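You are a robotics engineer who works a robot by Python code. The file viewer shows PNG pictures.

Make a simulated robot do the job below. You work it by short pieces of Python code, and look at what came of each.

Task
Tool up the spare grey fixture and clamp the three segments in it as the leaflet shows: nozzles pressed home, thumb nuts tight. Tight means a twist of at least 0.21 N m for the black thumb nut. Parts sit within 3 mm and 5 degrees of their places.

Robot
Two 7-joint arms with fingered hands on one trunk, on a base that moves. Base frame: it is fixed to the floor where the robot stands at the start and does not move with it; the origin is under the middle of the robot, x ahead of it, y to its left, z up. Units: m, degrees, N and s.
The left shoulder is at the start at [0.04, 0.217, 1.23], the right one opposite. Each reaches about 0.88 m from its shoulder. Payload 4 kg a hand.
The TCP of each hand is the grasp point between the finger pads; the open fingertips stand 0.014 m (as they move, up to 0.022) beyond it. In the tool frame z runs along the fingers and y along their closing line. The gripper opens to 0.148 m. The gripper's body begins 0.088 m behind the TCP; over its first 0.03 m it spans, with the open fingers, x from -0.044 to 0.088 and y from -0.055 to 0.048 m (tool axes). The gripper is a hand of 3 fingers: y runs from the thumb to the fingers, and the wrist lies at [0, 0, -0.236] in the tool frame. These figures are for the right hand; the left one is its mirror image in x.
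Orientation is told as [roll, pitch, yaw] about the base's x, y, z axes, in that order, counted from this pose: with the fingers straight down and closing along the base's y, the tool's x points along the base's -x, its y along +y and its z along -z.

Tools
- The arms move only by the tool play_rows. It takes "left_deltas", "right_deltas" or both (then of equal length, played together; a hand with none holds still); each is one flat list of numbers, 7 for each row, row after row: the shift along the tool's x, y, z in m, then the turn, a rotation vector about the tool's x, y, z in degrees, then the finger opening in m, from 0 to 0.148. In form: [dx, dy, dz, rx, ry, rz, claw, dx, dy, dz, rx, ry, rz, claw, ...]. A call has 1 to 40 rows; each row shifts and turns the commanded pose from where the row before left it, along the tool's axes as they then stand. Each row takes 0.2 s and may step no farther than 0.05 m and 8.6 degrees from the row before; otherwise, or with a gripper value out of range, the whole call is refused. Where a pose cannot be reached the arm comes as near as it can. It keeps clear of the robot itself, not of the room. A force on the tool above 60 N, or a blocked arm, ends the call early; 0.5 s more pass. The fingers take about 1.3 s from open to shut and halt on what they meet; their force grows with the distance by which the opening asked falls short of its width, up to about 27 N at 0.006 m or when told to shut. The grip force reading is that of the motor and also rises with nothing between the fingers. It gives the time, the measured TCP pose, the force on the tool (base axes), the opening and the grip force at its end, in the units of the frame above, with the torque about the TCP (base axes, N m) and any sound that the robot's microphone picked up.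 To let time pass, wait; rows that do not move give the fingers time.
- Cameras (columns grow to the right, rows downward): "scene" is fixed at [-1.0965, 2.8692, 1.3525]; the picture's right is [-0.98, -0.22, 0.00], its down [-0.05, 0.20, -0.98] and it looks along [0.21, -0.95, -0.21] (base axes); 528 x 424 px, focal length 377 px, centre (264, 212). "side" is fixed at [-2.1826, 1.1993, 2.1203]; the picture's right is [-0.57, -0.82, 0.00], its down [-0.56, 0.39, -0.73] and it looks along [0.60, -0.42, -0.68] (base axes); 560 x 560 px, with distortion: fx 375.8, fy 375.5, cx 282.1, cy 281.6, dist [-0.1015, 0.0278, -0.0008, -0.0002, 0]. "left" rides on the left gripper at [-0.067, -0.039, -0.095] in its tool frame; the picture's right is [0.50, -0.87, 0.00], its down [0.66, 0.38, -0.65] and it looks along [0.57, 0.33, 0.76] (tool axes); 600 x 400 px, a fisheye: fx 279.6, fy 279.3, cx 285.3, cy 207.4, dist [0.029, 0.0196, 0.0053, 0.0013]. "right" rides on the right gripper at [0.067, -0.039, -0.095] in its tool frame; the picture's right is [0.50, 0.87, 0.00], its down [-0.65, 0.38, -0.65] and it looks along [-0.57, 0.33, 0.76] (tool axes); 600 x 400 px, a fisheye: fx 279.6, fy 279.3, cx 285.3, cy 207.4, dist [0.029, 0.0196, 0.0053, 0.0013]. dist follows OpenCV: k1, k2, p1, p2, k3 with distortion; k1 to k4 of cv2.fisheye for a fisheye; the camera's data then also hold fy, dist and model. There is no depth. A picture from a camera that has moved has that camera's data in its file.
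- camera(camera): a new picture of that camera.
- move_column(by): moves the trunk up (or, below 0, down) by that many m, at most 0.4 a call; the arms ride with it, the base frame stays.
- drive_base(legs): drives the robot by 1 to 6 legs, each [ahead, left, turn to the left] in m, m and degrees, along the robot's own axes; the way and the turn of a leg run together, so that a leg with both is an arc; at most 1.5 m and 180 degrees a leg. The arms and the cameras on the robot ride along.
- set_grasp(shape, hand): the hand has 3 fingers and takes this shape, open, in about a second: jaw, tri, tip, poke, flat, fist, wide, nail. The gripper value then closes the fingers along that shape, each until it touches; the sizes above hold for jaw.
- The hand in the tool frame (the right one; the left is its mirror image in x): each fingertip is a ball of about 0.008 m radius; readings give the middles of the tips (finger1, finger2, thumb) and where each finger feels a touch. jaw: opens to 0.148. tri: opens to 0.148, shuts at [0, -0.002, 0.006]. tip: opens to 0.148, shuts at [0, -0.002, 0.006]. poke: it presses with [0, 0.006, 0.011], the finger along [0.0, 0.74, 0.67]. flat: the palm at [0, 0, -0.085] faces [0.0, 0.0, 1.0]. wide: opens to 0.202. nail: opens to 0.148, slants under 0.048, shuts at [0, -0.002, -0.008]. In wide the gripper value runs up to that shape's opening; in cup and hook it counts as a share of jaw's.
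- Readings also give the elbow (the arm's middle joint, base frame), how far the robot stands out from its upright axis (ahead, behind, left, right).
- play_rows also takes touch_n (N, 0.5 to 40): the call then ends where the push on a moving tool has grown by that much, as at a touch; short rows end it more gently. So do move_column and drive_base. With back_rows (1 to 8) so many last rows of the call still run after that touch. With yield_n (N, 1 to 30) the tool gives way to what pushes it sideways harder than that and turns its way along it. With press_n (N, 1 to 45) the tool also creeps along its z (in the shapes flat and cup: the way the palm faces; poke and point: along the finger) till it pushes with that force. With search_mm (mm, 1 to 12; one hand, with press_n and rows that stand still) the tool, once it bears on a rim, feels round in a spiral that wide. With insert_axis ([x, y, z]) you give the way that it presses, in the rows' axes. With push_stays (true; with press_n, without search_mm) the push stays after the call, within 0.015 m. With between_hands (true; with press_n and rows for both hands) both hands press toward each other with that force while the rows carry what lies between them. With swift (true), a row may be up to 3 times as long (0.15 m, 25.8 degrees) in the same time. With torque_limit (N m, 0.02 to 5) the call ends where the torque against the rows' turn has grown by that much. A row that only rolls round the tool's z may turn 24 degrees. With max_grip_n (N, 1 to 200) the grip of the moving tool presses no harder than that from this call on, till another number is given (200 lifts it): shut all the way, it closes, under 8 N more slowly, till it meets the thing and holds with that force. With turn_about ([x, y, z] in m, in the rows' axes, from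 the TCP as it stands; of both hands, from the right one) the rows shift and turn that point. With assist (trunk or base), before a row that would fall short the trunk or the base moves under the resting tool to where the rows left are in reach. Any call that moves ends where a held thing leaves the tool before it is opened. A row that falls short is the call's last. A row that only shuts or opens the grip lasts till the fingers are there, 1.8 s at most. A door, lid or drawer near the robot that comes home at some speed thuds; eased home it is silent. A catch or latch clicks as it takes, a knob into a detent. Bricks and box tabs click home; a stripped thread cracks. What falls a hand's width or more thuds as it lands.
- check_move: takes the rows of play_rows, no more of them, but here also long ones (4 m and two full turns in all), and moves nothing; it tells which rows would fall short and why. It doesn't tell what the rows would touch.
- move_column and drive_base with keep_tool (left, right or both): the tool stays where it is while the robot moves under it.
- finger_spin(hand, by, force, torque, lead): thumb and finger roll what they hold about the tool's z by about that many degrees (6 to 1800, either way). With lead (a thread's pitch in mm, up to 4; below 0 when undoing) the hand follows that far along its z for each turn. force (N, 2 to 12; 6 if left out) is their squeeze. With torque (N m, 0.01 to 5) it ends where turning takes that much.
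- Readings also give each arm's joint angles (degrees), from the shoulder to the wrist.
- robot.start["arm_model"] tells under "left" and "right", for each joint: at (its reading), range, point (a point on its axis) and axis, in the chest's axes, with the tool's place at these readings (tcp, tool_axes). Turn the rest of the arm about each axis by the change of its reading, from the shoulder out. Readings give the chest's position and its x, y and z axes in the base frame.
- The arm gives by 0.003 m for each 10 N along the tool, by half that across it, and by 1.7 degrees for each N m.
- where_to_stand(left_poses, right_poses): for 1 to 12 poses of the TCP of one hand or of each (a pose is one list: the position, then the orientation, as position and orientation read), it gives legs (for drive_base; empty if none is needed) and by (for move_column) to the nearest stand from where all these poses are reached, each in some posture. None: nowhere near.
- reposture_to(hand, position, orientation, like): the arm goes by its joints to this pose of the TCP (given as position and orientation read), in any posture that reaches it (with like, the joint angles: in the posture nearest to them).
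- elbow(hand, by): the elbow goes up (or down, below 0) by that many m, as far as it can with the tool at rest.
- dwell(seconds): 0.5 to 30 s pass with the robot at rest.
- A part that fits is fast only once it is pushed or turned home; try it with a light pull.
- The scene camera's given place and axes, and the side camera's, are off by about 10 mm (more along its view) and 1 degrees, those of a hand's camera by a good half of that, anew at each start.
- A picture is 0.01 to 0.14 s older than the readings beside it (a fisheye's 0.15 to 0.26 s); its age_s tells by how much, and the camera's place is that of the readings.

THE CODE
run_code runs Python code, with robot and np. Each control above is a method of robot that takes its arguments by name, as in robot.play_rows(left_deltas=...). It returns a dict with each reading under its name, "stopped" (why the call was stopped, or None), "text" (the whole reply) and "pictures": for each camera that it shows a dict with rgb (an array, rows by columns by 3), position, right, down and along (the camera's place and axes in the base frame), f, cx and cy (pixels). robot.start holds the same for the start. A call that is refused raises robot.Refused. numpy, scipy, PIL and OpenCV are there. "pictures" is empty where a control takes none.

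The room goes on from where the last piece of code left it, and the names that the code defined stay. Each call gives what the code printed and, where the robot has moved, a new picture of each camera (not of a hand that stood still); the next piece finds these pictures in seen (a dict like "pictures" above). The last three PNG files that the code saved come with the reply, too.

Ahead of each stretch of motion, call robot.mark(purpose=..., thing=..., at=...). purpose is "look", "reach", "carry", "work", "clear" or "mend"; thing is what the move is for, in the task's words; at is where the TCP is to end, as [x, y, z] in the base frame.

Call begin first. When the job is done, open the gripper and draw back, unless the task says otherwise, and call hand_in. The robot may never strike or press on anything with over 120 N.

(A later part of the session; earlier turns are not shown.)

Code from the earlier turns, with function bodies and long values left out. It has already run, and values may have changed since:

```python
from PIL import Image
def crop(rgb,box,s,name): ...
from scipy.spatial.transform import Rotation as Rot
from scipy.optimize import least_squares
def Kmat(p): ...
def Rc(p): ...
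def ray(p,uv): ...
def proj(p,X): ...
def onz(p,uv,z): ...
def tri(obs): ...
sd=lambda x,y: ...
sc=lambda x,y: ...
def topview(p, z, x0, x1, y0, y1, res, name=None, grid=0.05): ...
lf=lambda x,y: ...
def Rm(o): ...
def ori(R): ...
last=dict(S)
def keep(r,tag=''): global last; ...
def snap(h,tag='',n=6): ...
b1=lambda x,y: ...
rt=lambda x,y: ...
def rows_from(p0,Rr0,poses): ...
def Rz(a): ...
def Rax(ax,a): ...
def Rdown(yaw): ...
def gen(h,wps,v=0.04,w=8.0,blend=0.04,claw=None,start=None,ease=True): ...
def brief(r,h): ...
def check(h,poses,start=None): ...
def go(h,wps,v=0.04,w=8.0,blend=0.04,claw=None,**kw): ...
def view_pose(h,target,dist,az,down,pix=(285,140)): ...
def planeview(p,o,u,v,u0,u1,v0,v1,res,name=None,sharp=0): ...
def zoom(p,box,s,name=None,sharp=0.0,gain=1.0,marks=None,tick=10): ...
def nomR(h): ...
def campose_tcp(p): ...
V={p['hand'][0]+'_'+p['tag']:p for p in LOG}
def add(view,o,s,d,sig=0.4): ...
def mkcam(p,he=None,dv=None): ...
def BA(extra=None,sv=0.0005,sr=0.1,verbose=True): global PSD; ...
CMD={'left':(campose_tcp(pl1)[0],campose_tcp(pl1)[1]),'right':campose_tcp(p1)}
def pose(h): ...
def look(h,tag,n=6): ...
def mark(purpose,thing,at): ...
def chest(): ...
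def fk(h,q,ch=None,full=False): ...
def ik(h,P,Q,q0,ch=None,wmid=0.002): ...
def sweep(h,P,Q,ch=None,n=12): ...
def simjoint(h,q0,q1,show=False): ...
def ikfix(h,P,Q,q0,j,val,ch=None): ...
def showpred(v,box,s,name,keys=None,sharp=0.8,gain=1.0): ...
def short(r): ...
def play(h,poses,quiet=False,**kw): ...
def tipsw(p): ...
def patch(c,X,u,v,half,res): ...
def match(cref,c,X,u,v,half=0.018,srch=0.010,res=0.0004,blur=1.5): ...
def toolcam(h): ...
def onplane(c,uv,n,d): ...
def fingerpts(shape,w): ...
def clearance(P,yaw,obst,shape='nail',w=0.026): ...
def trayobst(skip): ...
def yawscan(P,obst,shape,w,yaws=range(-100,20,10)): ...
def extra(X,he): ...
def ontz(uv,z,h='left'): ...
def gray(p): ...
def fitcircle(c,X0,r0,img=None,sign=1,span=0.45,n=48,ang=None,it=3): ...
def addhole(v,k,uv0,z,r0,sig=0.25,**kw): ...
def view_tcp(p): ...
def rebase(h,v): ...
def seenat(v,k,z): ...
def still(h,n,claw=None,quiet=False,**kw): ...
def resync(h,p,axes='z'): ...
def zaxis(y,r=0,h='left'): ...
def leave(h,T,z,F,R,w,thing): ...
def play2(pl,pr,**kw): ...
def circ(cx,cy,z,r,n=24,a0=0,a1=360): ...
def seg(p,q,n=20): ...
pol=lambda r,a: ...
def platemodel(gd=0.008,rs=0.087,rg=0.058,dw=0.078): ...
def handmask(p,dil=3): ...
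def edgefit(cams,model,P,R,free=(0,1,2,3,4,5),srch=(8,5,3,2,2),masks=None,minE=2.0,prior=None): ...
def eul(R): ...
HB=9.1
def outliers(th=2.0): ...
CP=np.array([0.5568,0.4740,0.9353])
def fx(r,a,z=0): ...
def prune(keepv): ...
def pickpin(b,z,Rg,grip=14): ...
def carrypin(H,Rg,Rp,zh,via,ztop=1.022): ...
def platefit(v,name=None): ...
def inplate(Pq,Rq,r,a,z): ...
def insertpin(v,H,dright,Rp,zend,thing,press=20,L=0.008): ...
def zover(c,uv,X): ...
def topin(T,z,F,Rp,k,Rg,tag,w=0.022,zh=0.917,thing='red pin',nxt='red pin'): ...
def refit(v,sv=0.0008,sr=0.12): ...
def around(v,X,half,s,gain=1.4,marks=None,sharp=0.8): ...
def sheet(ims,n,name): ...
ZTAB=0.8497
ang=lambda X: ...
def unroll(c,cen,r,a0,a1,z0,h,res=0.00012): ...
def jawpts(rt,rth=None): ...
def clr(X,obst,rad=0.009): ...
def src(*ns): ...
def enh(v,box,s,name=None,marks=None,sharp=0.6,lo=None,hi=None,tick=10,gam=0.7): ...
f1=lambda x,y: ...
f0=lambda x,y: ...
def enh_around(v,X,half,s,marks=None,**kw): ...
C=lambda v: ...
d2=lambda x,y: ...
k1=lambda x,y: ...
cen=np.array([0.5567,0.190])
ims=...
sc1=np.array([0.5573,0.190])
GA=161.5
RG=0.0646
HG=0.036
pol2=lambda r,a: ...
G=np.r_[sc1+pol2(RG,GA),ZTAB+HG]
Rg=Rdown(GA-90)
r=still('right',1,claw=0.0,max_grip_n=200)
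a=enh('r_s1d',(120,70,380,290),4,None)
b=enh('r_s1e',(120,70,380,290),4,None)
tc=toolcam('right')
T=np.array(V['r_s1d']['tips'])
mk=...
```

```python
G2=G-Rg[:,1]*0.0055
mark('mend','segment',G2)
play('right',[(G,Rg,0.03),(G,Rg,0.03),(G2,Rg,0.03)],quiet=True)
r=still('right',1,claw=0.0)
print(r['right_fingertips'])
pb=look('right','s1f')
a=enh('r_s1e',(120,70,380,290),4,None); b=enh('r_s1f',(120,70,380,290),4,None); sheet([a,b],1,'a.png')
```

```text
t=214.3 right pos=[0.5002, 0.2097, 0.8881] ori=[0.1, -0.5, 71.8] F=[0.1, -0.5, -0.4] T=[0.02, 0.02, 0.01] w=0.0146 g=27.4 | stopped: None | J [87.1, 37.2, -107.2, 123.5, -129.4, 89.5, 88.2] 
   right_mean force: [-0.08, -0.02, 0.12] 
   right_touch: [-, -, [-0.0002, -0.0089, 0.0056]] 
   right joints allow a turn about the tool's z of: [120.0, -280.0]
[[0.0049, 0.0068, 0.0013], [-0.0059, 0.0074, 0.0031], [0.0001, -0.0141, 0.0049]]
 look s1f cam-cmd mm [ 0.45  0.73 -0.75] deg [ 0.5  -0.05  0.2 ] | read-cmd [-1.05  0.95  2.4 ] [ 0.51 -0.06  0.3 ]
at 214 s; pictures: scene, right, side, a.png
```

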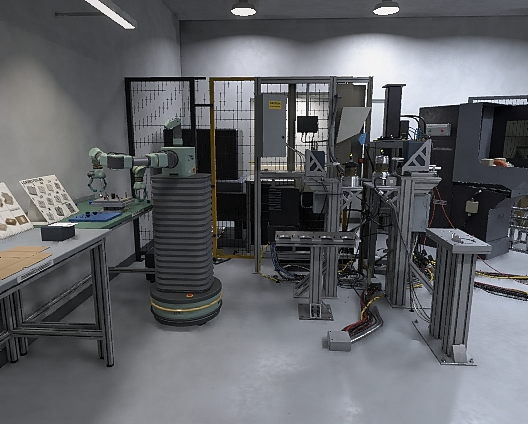

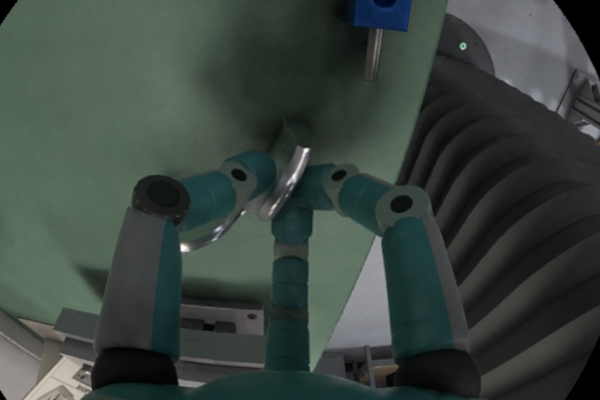

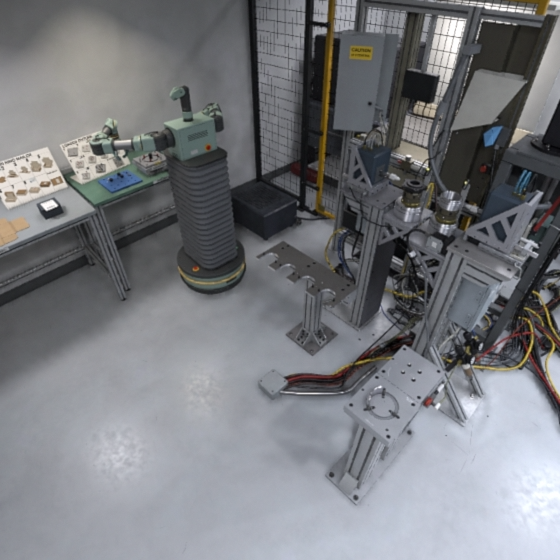

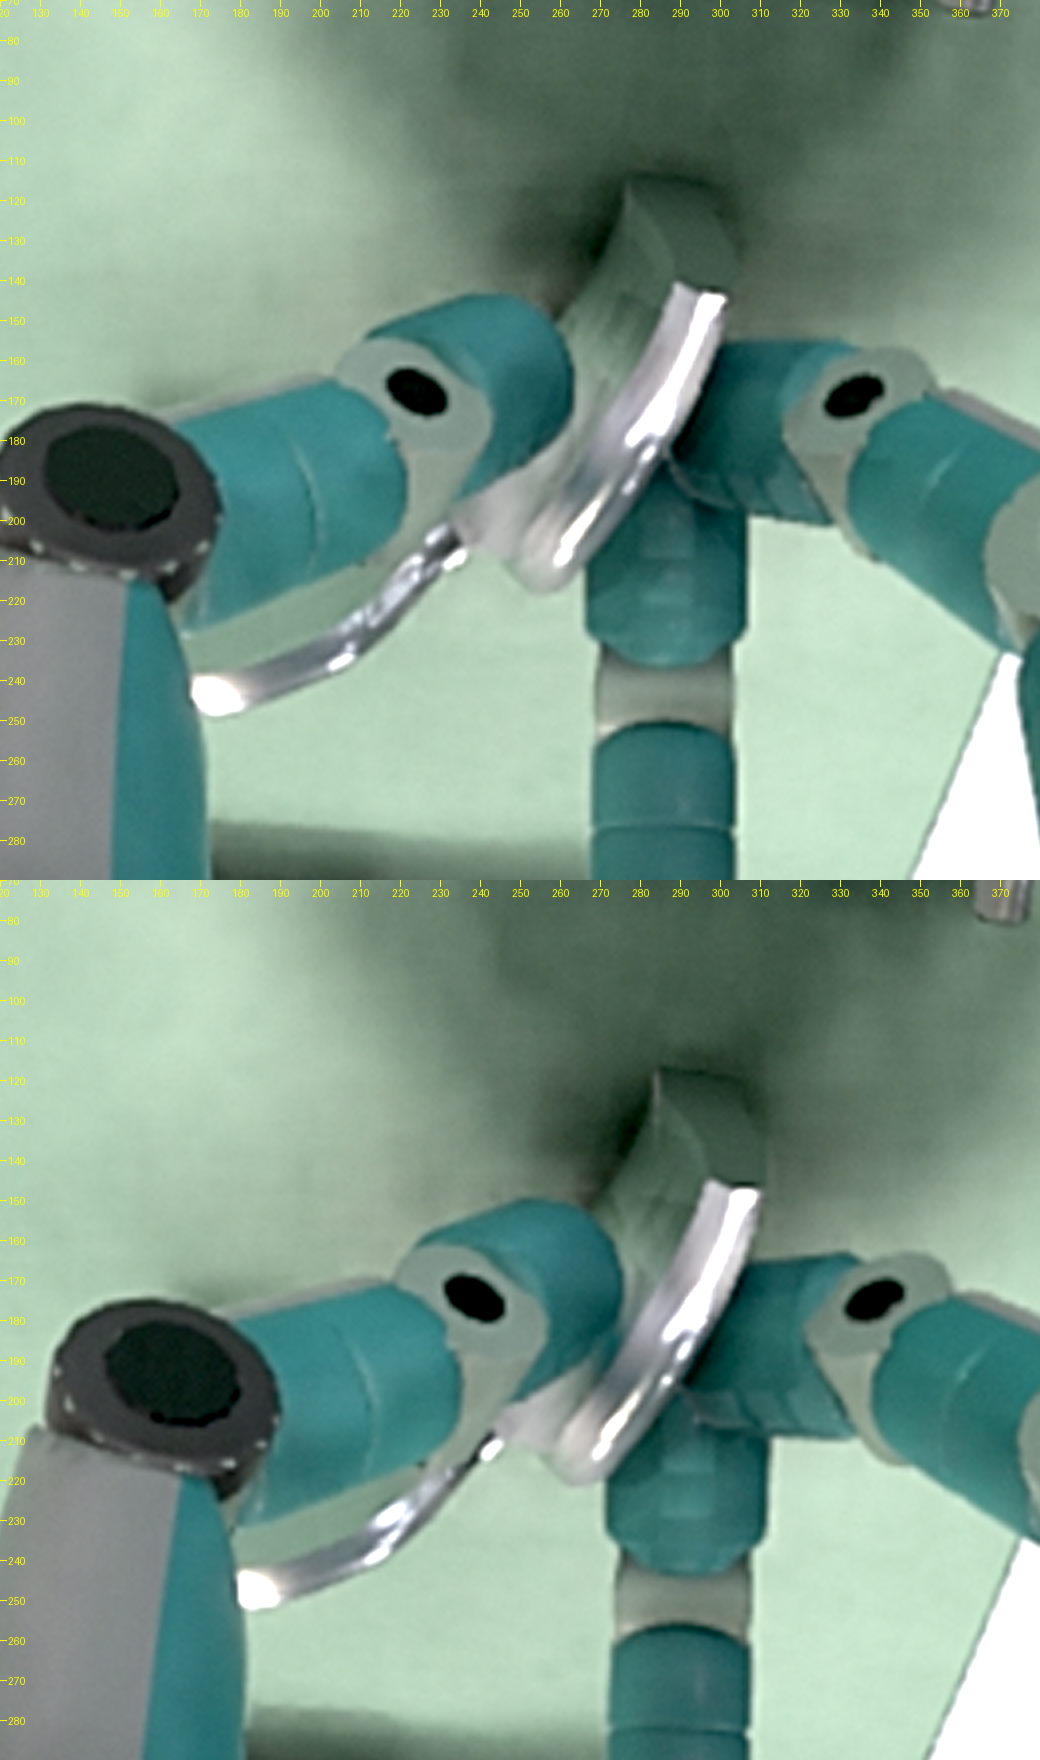

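```python
mark('carry','segment',(G2[0],G2[1],G2[2]+0.02))
play('right',[(G2+[0,0,dz],Rg,0.0) for dz in(0.003,0.008,0.015,0.02)])
r=last
pb=look('right','s1g'); print(last['right_fingertips'])
a=enh('r_s1f',(120,70,380,290),4,None); b=enh('r_s1g',(120,70,380,290),4,None); sheet([a,b],1,'a.png')
```

```text
t=215.7 right pos=[0.5003, 0.2077, 0.906] ori=[0.2, -0.3, 71.7] F=[-0.1, 1.0, -2.5] T=[-0.04, 0.05, 0.03] w=0.0142 g=27.2 | stopped: None | J [89.3, 37.4, -106.0, 124.4, -127.2, 91.2, 87.4] 
   right_touch: [-, -, [-0.0001, -0.0094, 0.0064]] 
   right joints allow a turn about the tool's z of: [120.0, -280.0]
 look s1g cam-cmd mm [-0.22  0.37 -0.23] deg [0.34 0.03 0.22] | read-cmd [-0.95 -1.05  0.3 ] [0.35 0.1  0.2 ]
[[0.0049, 0.0068, 0.0013], [-0.0059, 0.0074, 0.0031], [0.0001, -0.0141, 0.0049]]
at 216 s; pictures: scene, right, side, a.png
```

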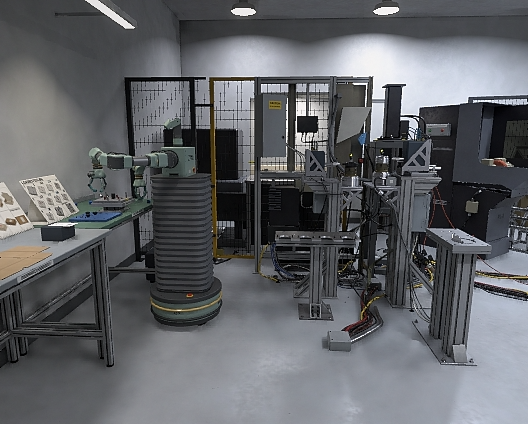

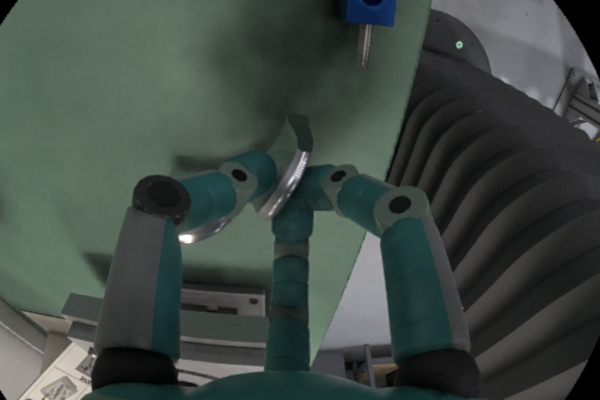

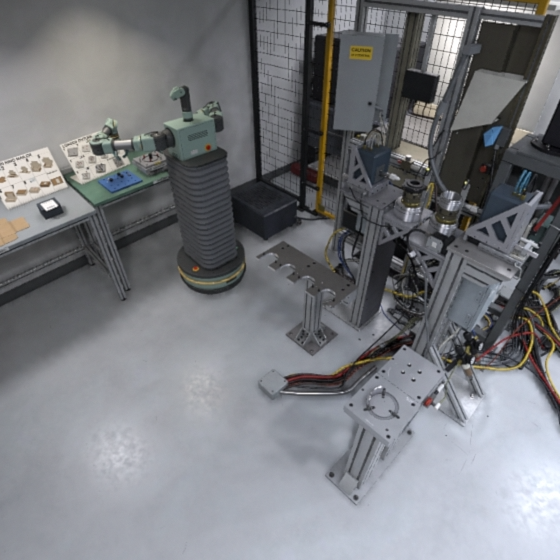

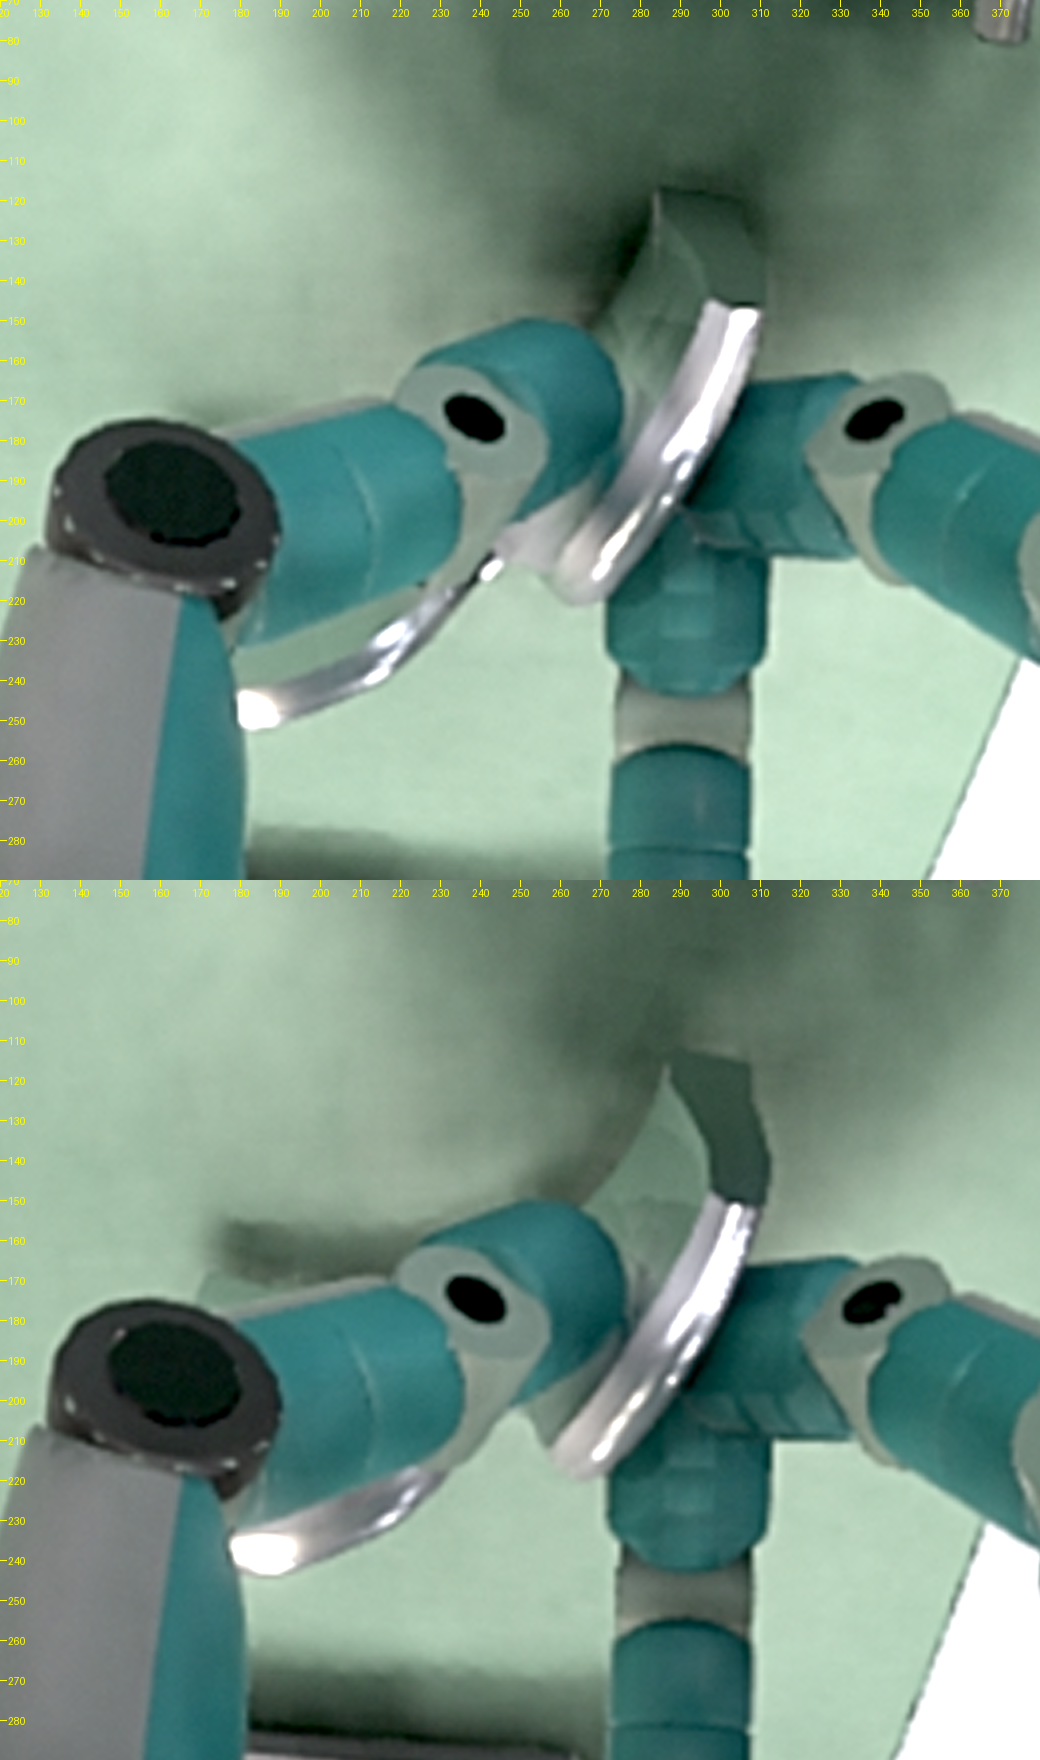

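```python
r=keep(robot.dwell(seconds=2.0)); brief(r,'right')
pb=look('right','s1h')
a=enh('r_s1g',(120,70,380,290),4,None); b=enh('r_s1h',(120,70,380,290),4,None); sheet([a,b],1,'a.png')
d=np.abs(V['r_s1g']['f32']-V['r_s1h']['f32']).mean(2); Image.fromarray(np.clip(d*6,0,255).astype(np.uint8)).resize((1200,800)).save('b.png')
```

```text
t=217.7 right pos=[0.5003, 0.2078, 0.906] ori=[0.2, -0.3, 71.8] F=[0.0, -0.1, -3.5] T=[-0.05, 0.07, 0.0] w=0.0142 g=27.6 | stopped: None | J [89.3, 37.4, -106.0, 124.4, -127.3, 91.2, 87.4] 
   right_mean force: [-0.04, -0.06, -3.14] 
   right_touch: [-, -, [0.0009, -0.0091, 0.0054]]
 look s1h cam-cmd mm [-0.22  0.47 -0.13] deg [0.35 0.02 0.23] | read-cmd [-0.95 -0.95  0.3 ] [0.35 0.1  0.3 ]
at 218 s; pictures: scene, side, a.png, b.png
```

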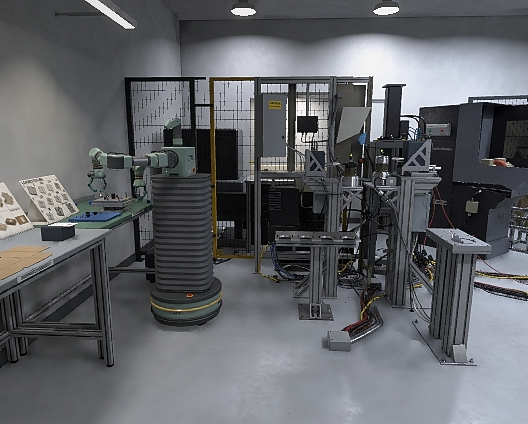

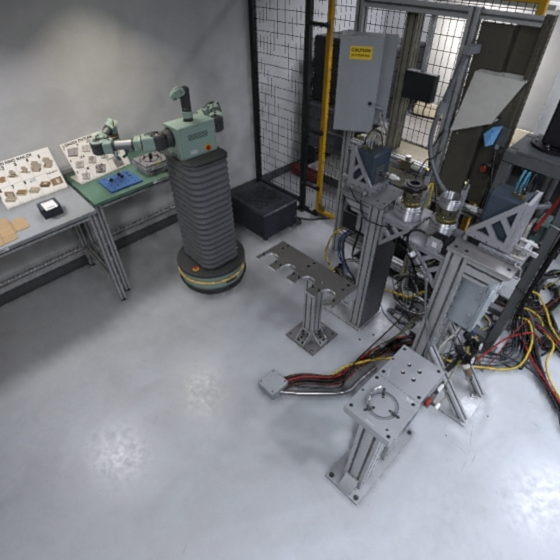

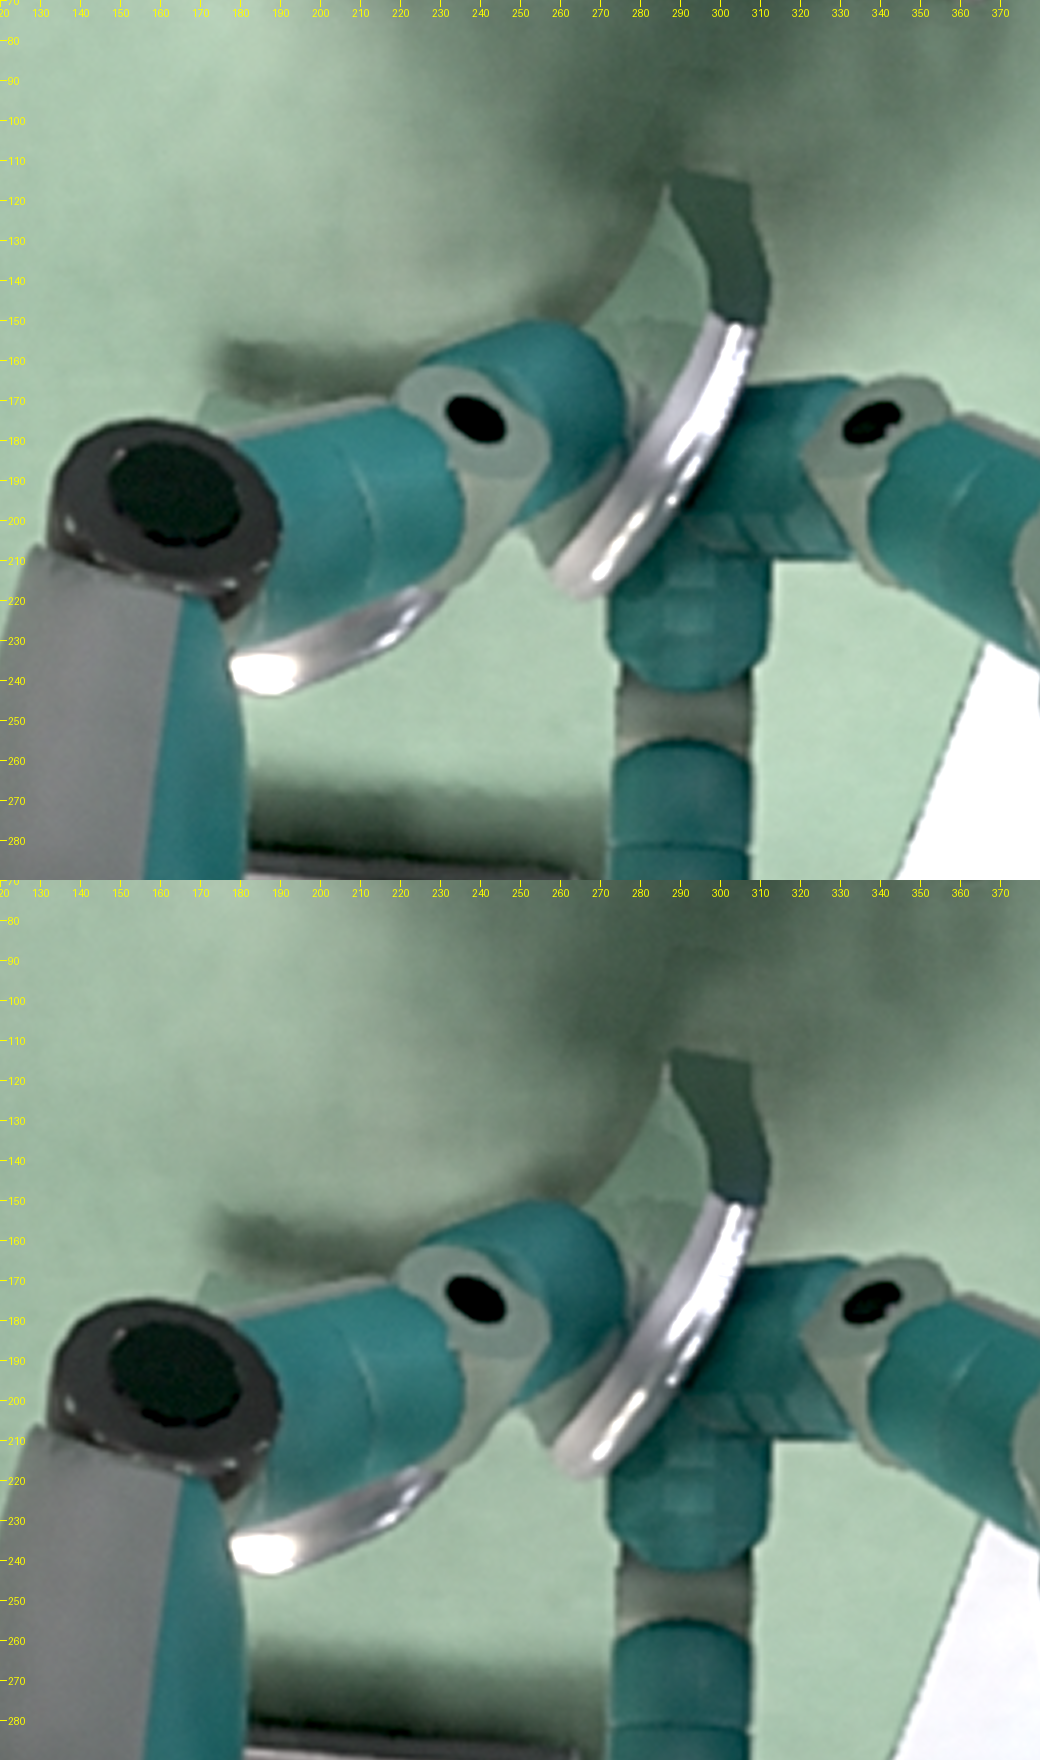

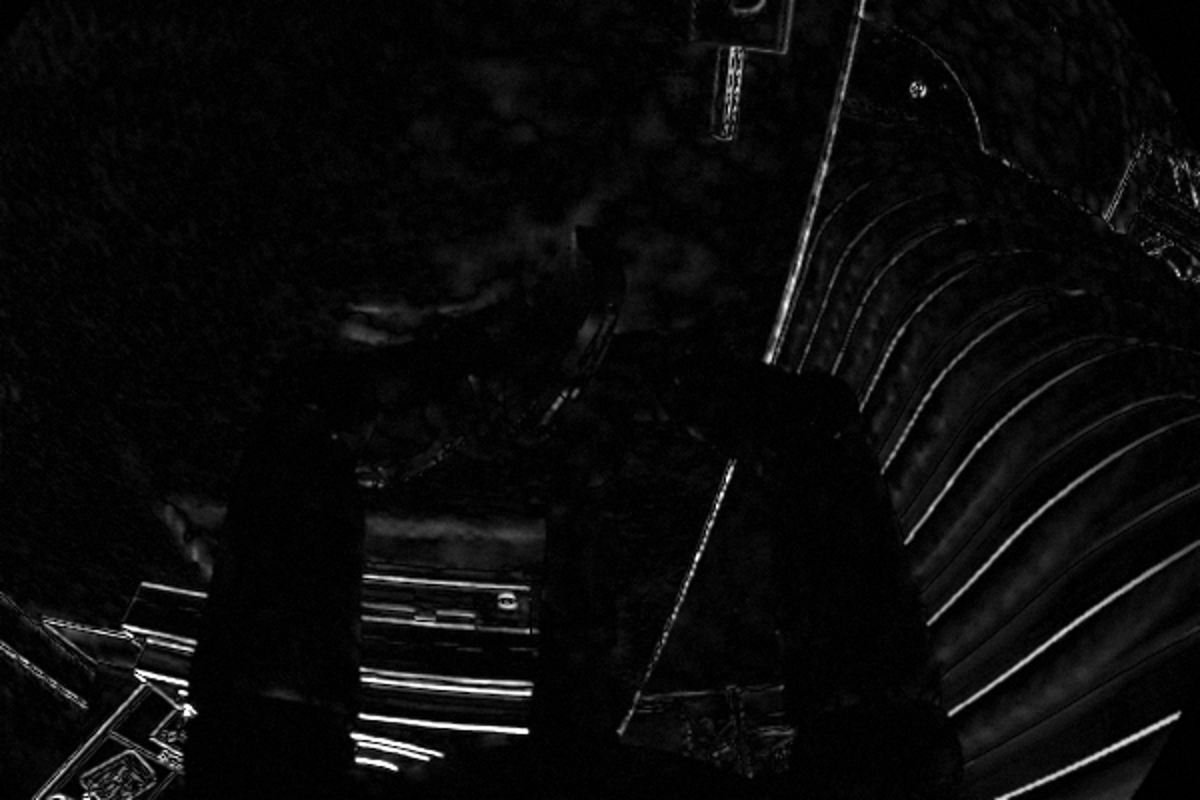

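```python
a=enh('r_s1f',(270,105,325,165),12,None,lo=20,hi=130); b=enh('r_s1h',(270,105,325,165),12,None,lo=20,hi=130)
c=enh('r_s1f',(155,150,210,190),12,None,lo=60,hi=150); d=enh('r_s1h',(155,150,210,190),12,None,lo=60,hi=150)
sheet([a,b,c,d],2,'a.png')
a=enh('r_s1f',(170,190,290,260),10,None); b=enh('r_s1h',(170,190,290,260),10,None); sheet([a,b],1,'b.png')
```

```text
at 218 s; pictures: a.png, b.png
```

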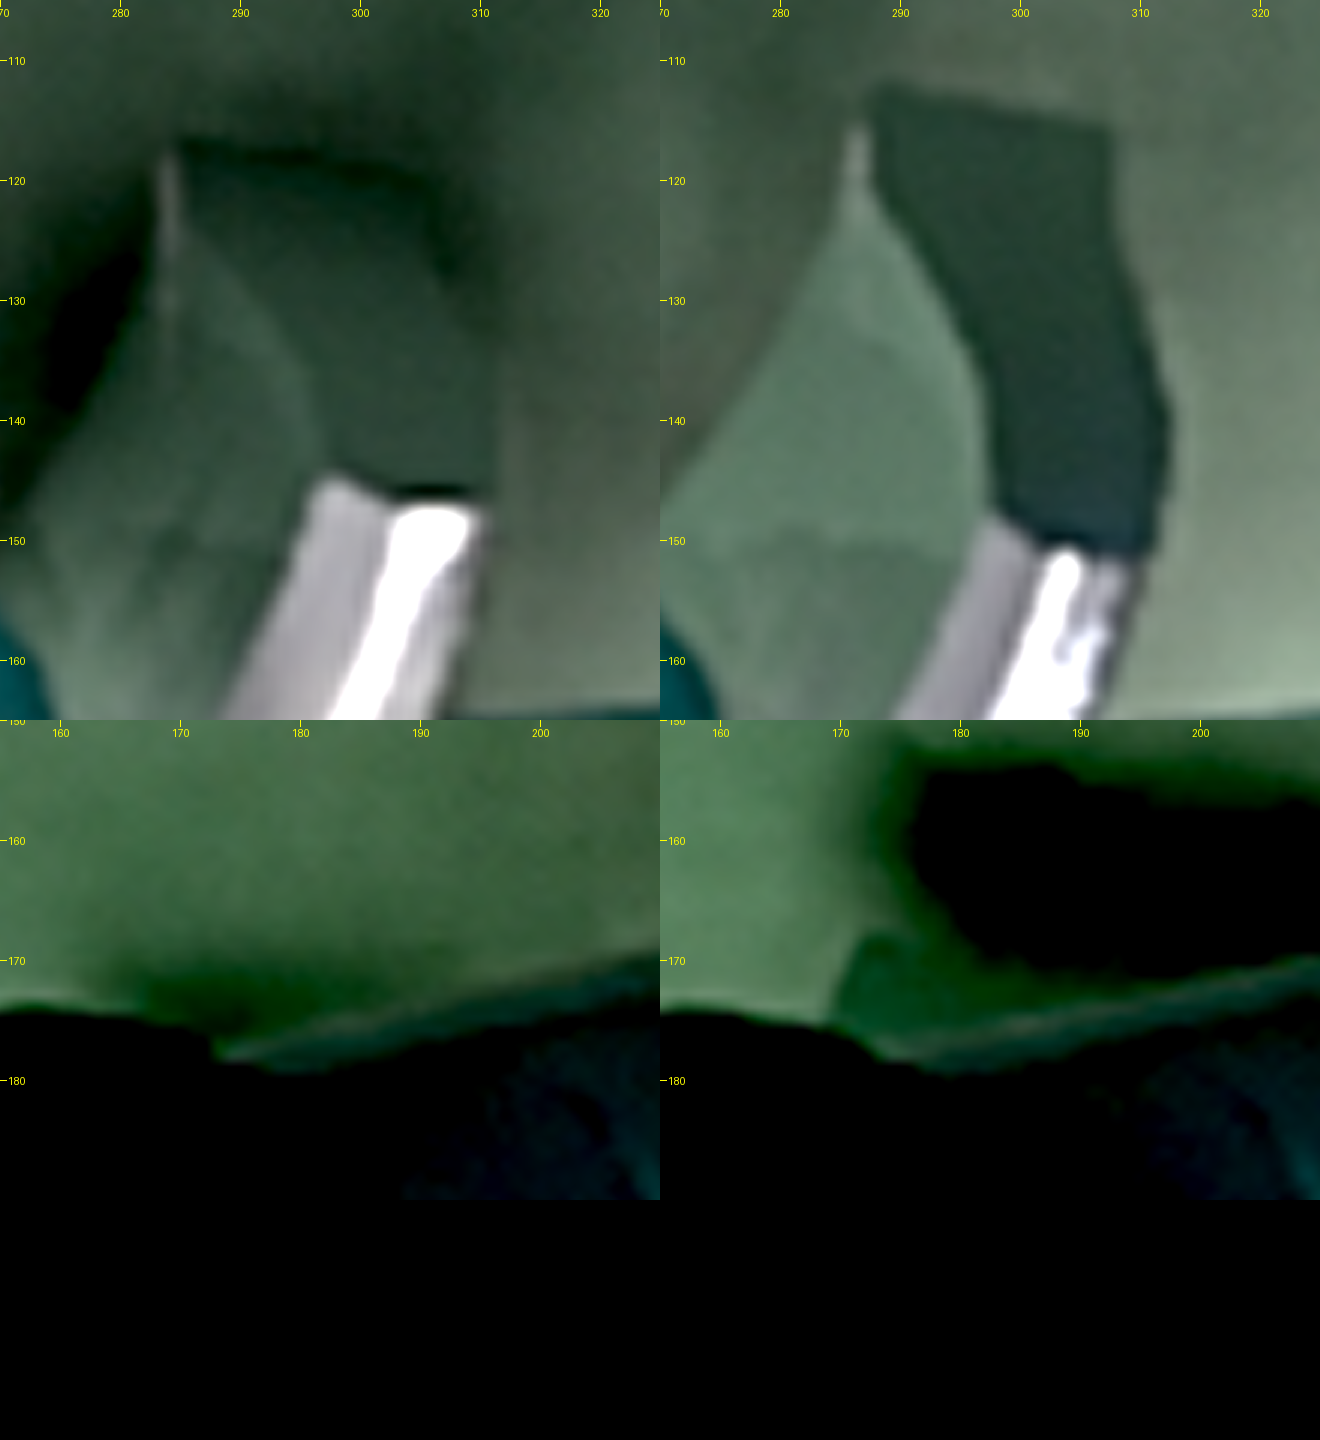

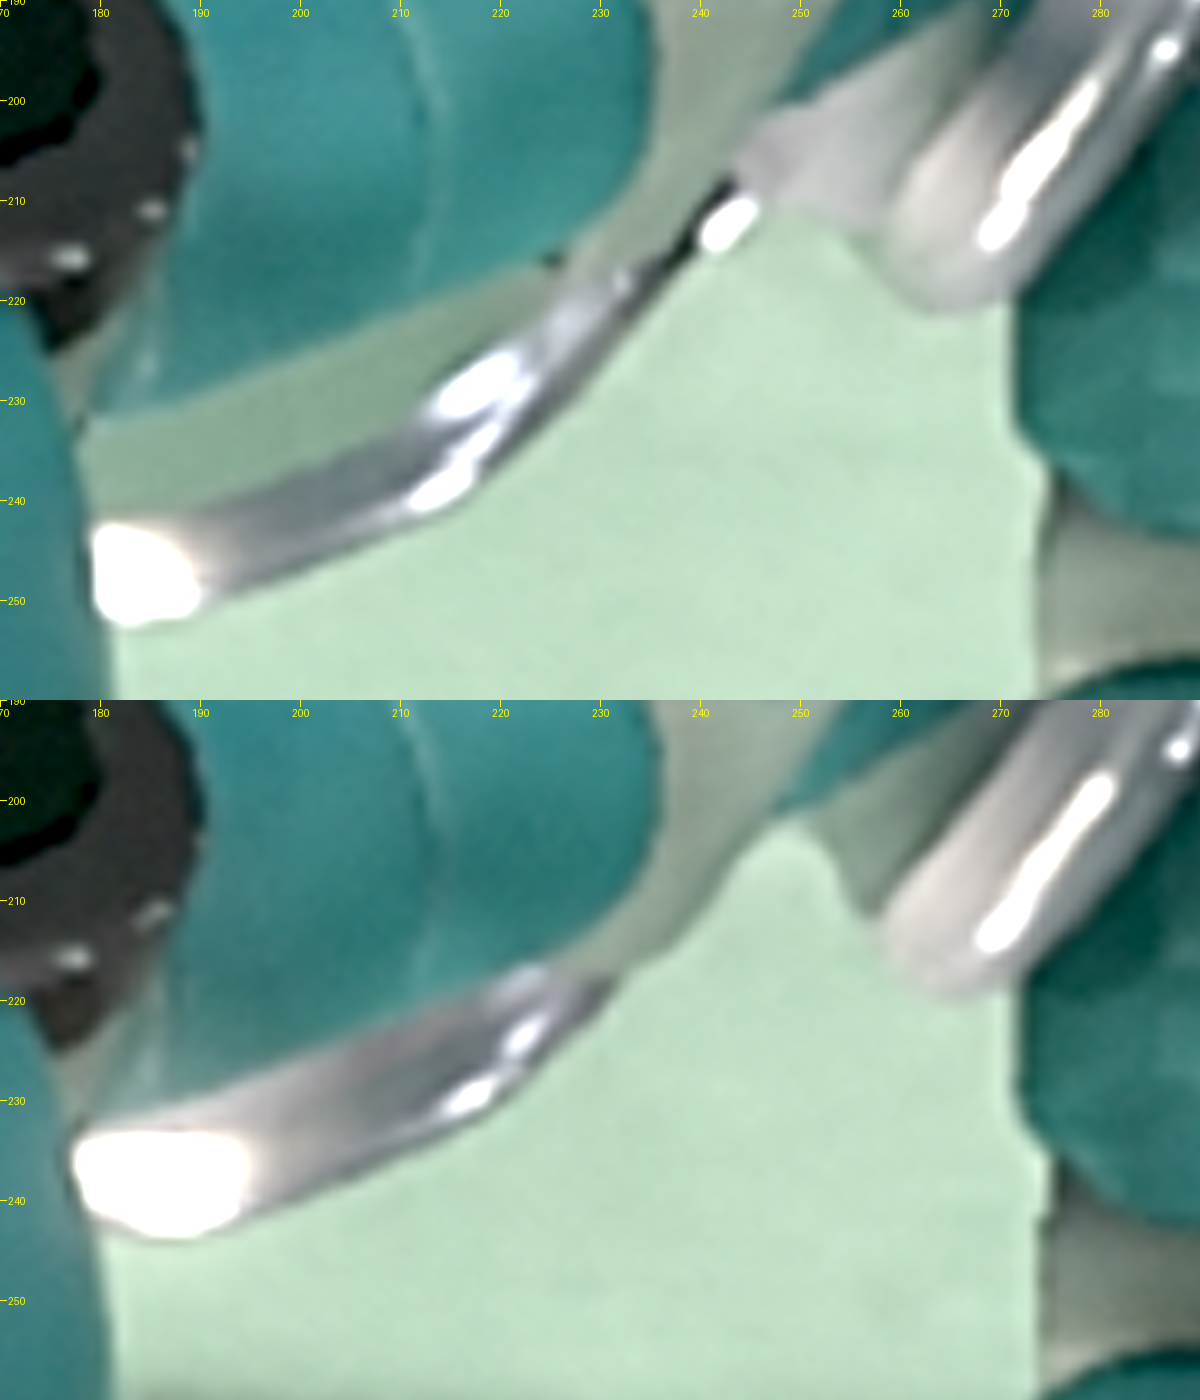

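```python
tc=toolcam('right')
cf=mkcam(V['r_s1f']); print('TCP z',cf['T'][2]-ZTAB)
zb=0.0365
nbi=onz(tc,(284.7,116.7),zb); nbo=onz(tc,(305,119.8),zb)
print(nbi,nbo,np.linalg.norm(nbi-nbo))
for h_ in(0.028,0.031,0.034): print(h_,onz(tc,(297.2,144.6),zb-h_),onz(tc,(310.7,147.3),zb-h_))
# segment's far foot corner in the tool frame, from world geometry
toT=lambda c,X:c['RT'].T@(np.array(X)-c['T'])
print('world nbi,fbi in tool',toT(cf,[0.5047,0.1883,ZTAB]),toT(cf,[0.5692,0.2415,ZTAB]))
fbi=nbi+cf['RT'].T@np.array([0.5692-0.5047,0.2415-0.1883,0]); print(fbi,proj(tc,fbi))
hN=0.031
Xs=np.array([nbi,nbo,onz(tc,(297.2,144.6),zb-hN),onz(tc,(310.7,147.3),zb-hN),fbi]); U=np.array([(287.7,112.0),(307.6,115.7),(297.6,147.7),(310.6,151.3),(171.7,167.6)])
S=[(onz(tc,(185,252.5),zb-0.044),(187,244),(0,1)),(onz(tc,(215,241),zb-0.040),(217,232.3),(0.45,0.89)),(onz(tc,(264,221.3),zb-0.040),(266,220),(0,1))]
pin=np.array([0,-0.003,0.005])
def mv(x,X): return Rot.from_rotvec(x[3:]).apply(X-pin)+pin+x[:3]
def f(x):
    e=(proj(tc,mv(x,Xs))-U)/np.array([0.4,0.4,0.5,0.5,1.0])[:,None]
    return np.r_[e.ravel(),[(proj(tc,mv(x,X))-u)@np.array(n)/0.5 for X,u,n in S],x[:3]/0.001]
s=least_squares(f,np.zeros(6),x_scale=1e-3); print(np.round(s.x[:3]*1000,2),np.round(np.degrees(s.x[3:]),2),np.round(s.fun,1))
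cov=np.linalg.inv(s.jac.T@s.jac); print(np.sqrt(np.diag(cov))*np.r_[[1000]*3,[57.3]*3])
print(mv(s.x,Xs)-Xs)
```

```text
TCP z 0.03647012054961163
[ 0.0195 -0.0107  0.0365] [ 0.0234 -0.0007  0.0365] 0.010695876701790745
0.028 [ 0.021  -0.0051  0.0085] [0.0229 0.0007 0.0085]
0.031 [ 0.0223 -0.006   0.0055] [ 0.0242 -0.0004  0.0055]
0.034 [ 0.0236 -0.007   0.0025] [ 0.0255 -0.0015  0.0025]
world nbi,fbi in tool [ 0.0191 -0.0101  0.0363] [-0.0517 -0.0547  0.0368]
[-0.0512 -0.0553  0.037 ] [166.6678 177.9758]
[-0.05 -0.28  0.03] [0.98 7.41 0.32] [-0.7  0.4  1.8  0.3 -1.3  0.6  0.2 -0.6 -2.  -0.6 -0.5  1.9 -1.7 -0.  -0.3  0. ]
[0.2356 0.2555 0.5008 0.3989 0.3504 0.3178]
[[ 0.0039 -0.0007 -0.0029]
 [ 0.0038 -0.0007 -0.0032]
 [-0.0002 -0.0001 -0.0029]
 [-0.0002 -0.0001 -0.003 ]
 [ 0.0047 -0.0012  0.0054]]
at 218 s; pictures: none, as the robot has not moved
```

```python
RIN=0.0527
def segframe(n,f_,up):
    """arc-centre frame from the inner foot corners (ccw end n, cw end f_)"""
    up=up/np.linalg.norm(up); y=n-f_; y-=up*(y@up); L=np.linalg.norm(y); y/=L; x=np.cross(y,up)
    return 0.5*(n+f_)-x*np.sqrt(RIN**2-L**2/4),np.c_[x,y,up]
o0,S0=segframe(nbi,fbi,cf['RT'].T@np.array([0,0,1.]))
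oS=mv(s.x,o0); RS=Rot.from_rotvec(s.x[3:]).as_matrix()@S0
print(o0,oS,RS)
def segpose(az,z,oS,RS,cen=None):
    cen=CP if cen is None else cen
    R=Rz(az)@RS.T; return np.array([cen[0],cen[1],z])-R@oS,R
ZG=0.9273
Pt,Rt=segpose(HB+90,ZG,oS,RS); print(Pt,ori(Rt))
P=CMD['right'][0]
ps=gen('right',[((P[0],P[1],0.975),Rg),((P[0]+0.004,0.29,1.045),Rg),((Pt[0],Pt[1],1.045),Rt),(Pt+[0,0,0.036],Rt)],v=0.022,w=4,blend=[0.04,0.05,0.02])
print(len(ps)); _=check('right',ps)
```

```text
[ 0.0012 -0.0601  0.0366] [ 0.0055 -0.0609  0.0352] [[-0.5319  0.8356 -0.1375]
 [ 0.8421  0.539   0.0184]
 [ 0.0895 -0.106  -0.9903]]
[0.5172 0.5194 0.964 ] [ 1.0663 -7.9029 41.5777]
21
every row is in reach
right fingertips at the last pose, as now bent (base frame): [[0.507, 0.521, 1.0], [0.515, 0.529, 1.0], [0.525, 0.509, 0.997]]
at 218 s; pictures: scene, side
```

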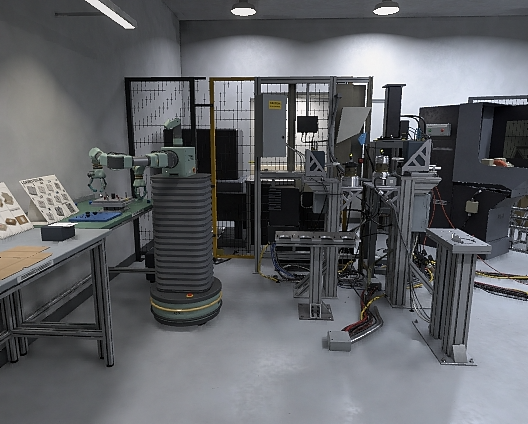

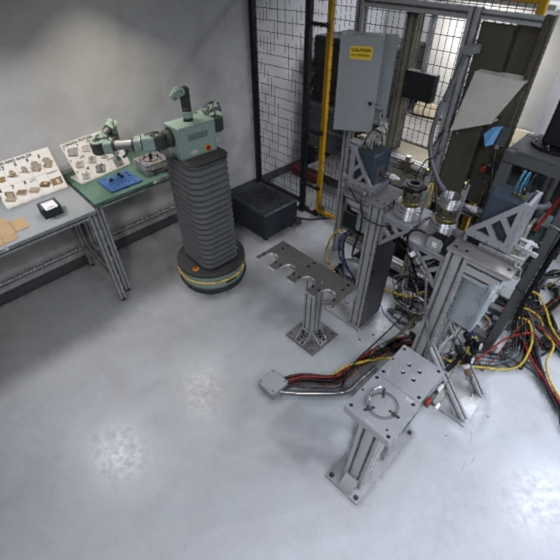

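```python
mark('carry','segment',Pt)
ps=gen('right',[((P[0],P[1],0.975),Rg),((P[0]+0.004,0.29,1.045),Rg),((Pt[0],Pt[1],1.045),Rt),(Pt+[0,0,0.039],Rt)],v=0.022,w=4,blend=[0.04,0.05,0.02])
play('right',ps+[ps[-1]])
pb=look('right','s1i'); pl=look('left','s1i')
enh('r_s1i',(80,20,440,300),4,'a.png')
enh('l_s1i',(220,190,420,360),6,'b.png')
```

```text
t=222.3 right pos=[0.515, 0.5205, 1.0049] ori=[1.4, -8.3, 41.7] F=[-0.6, -0.4, -4.0] T=[-0.01, 0.1, 0.07] w=0.0141 g=27.0 | stopped: None | J [95.1, -6.8, -93.2, 85.7, -120.8, 97.1, 119.4] 
   right_touch: [-, -, [-0.0004, -0.0091, 0.006]] 
   right joints allow a turn about the tool's z of: [80.0, -290.0]
 look s1i cam-cmd mm [-1.32  0.79  0.03] deg [ 0.54 -0.03  0.26] | read-cmd [-2.17  1.12  1.88] [ 0.51 -0.08  0.17]
 look s1i cam-cmd mm [0.34 0.52 0.57] deg [-0.27 -0.01  0.23] | read-cmd [1.6 1.4 1.1] [-0.22 -0.01  0.3 ]
at 222 s; pictures: scene, right, side, a.png, b.png
```

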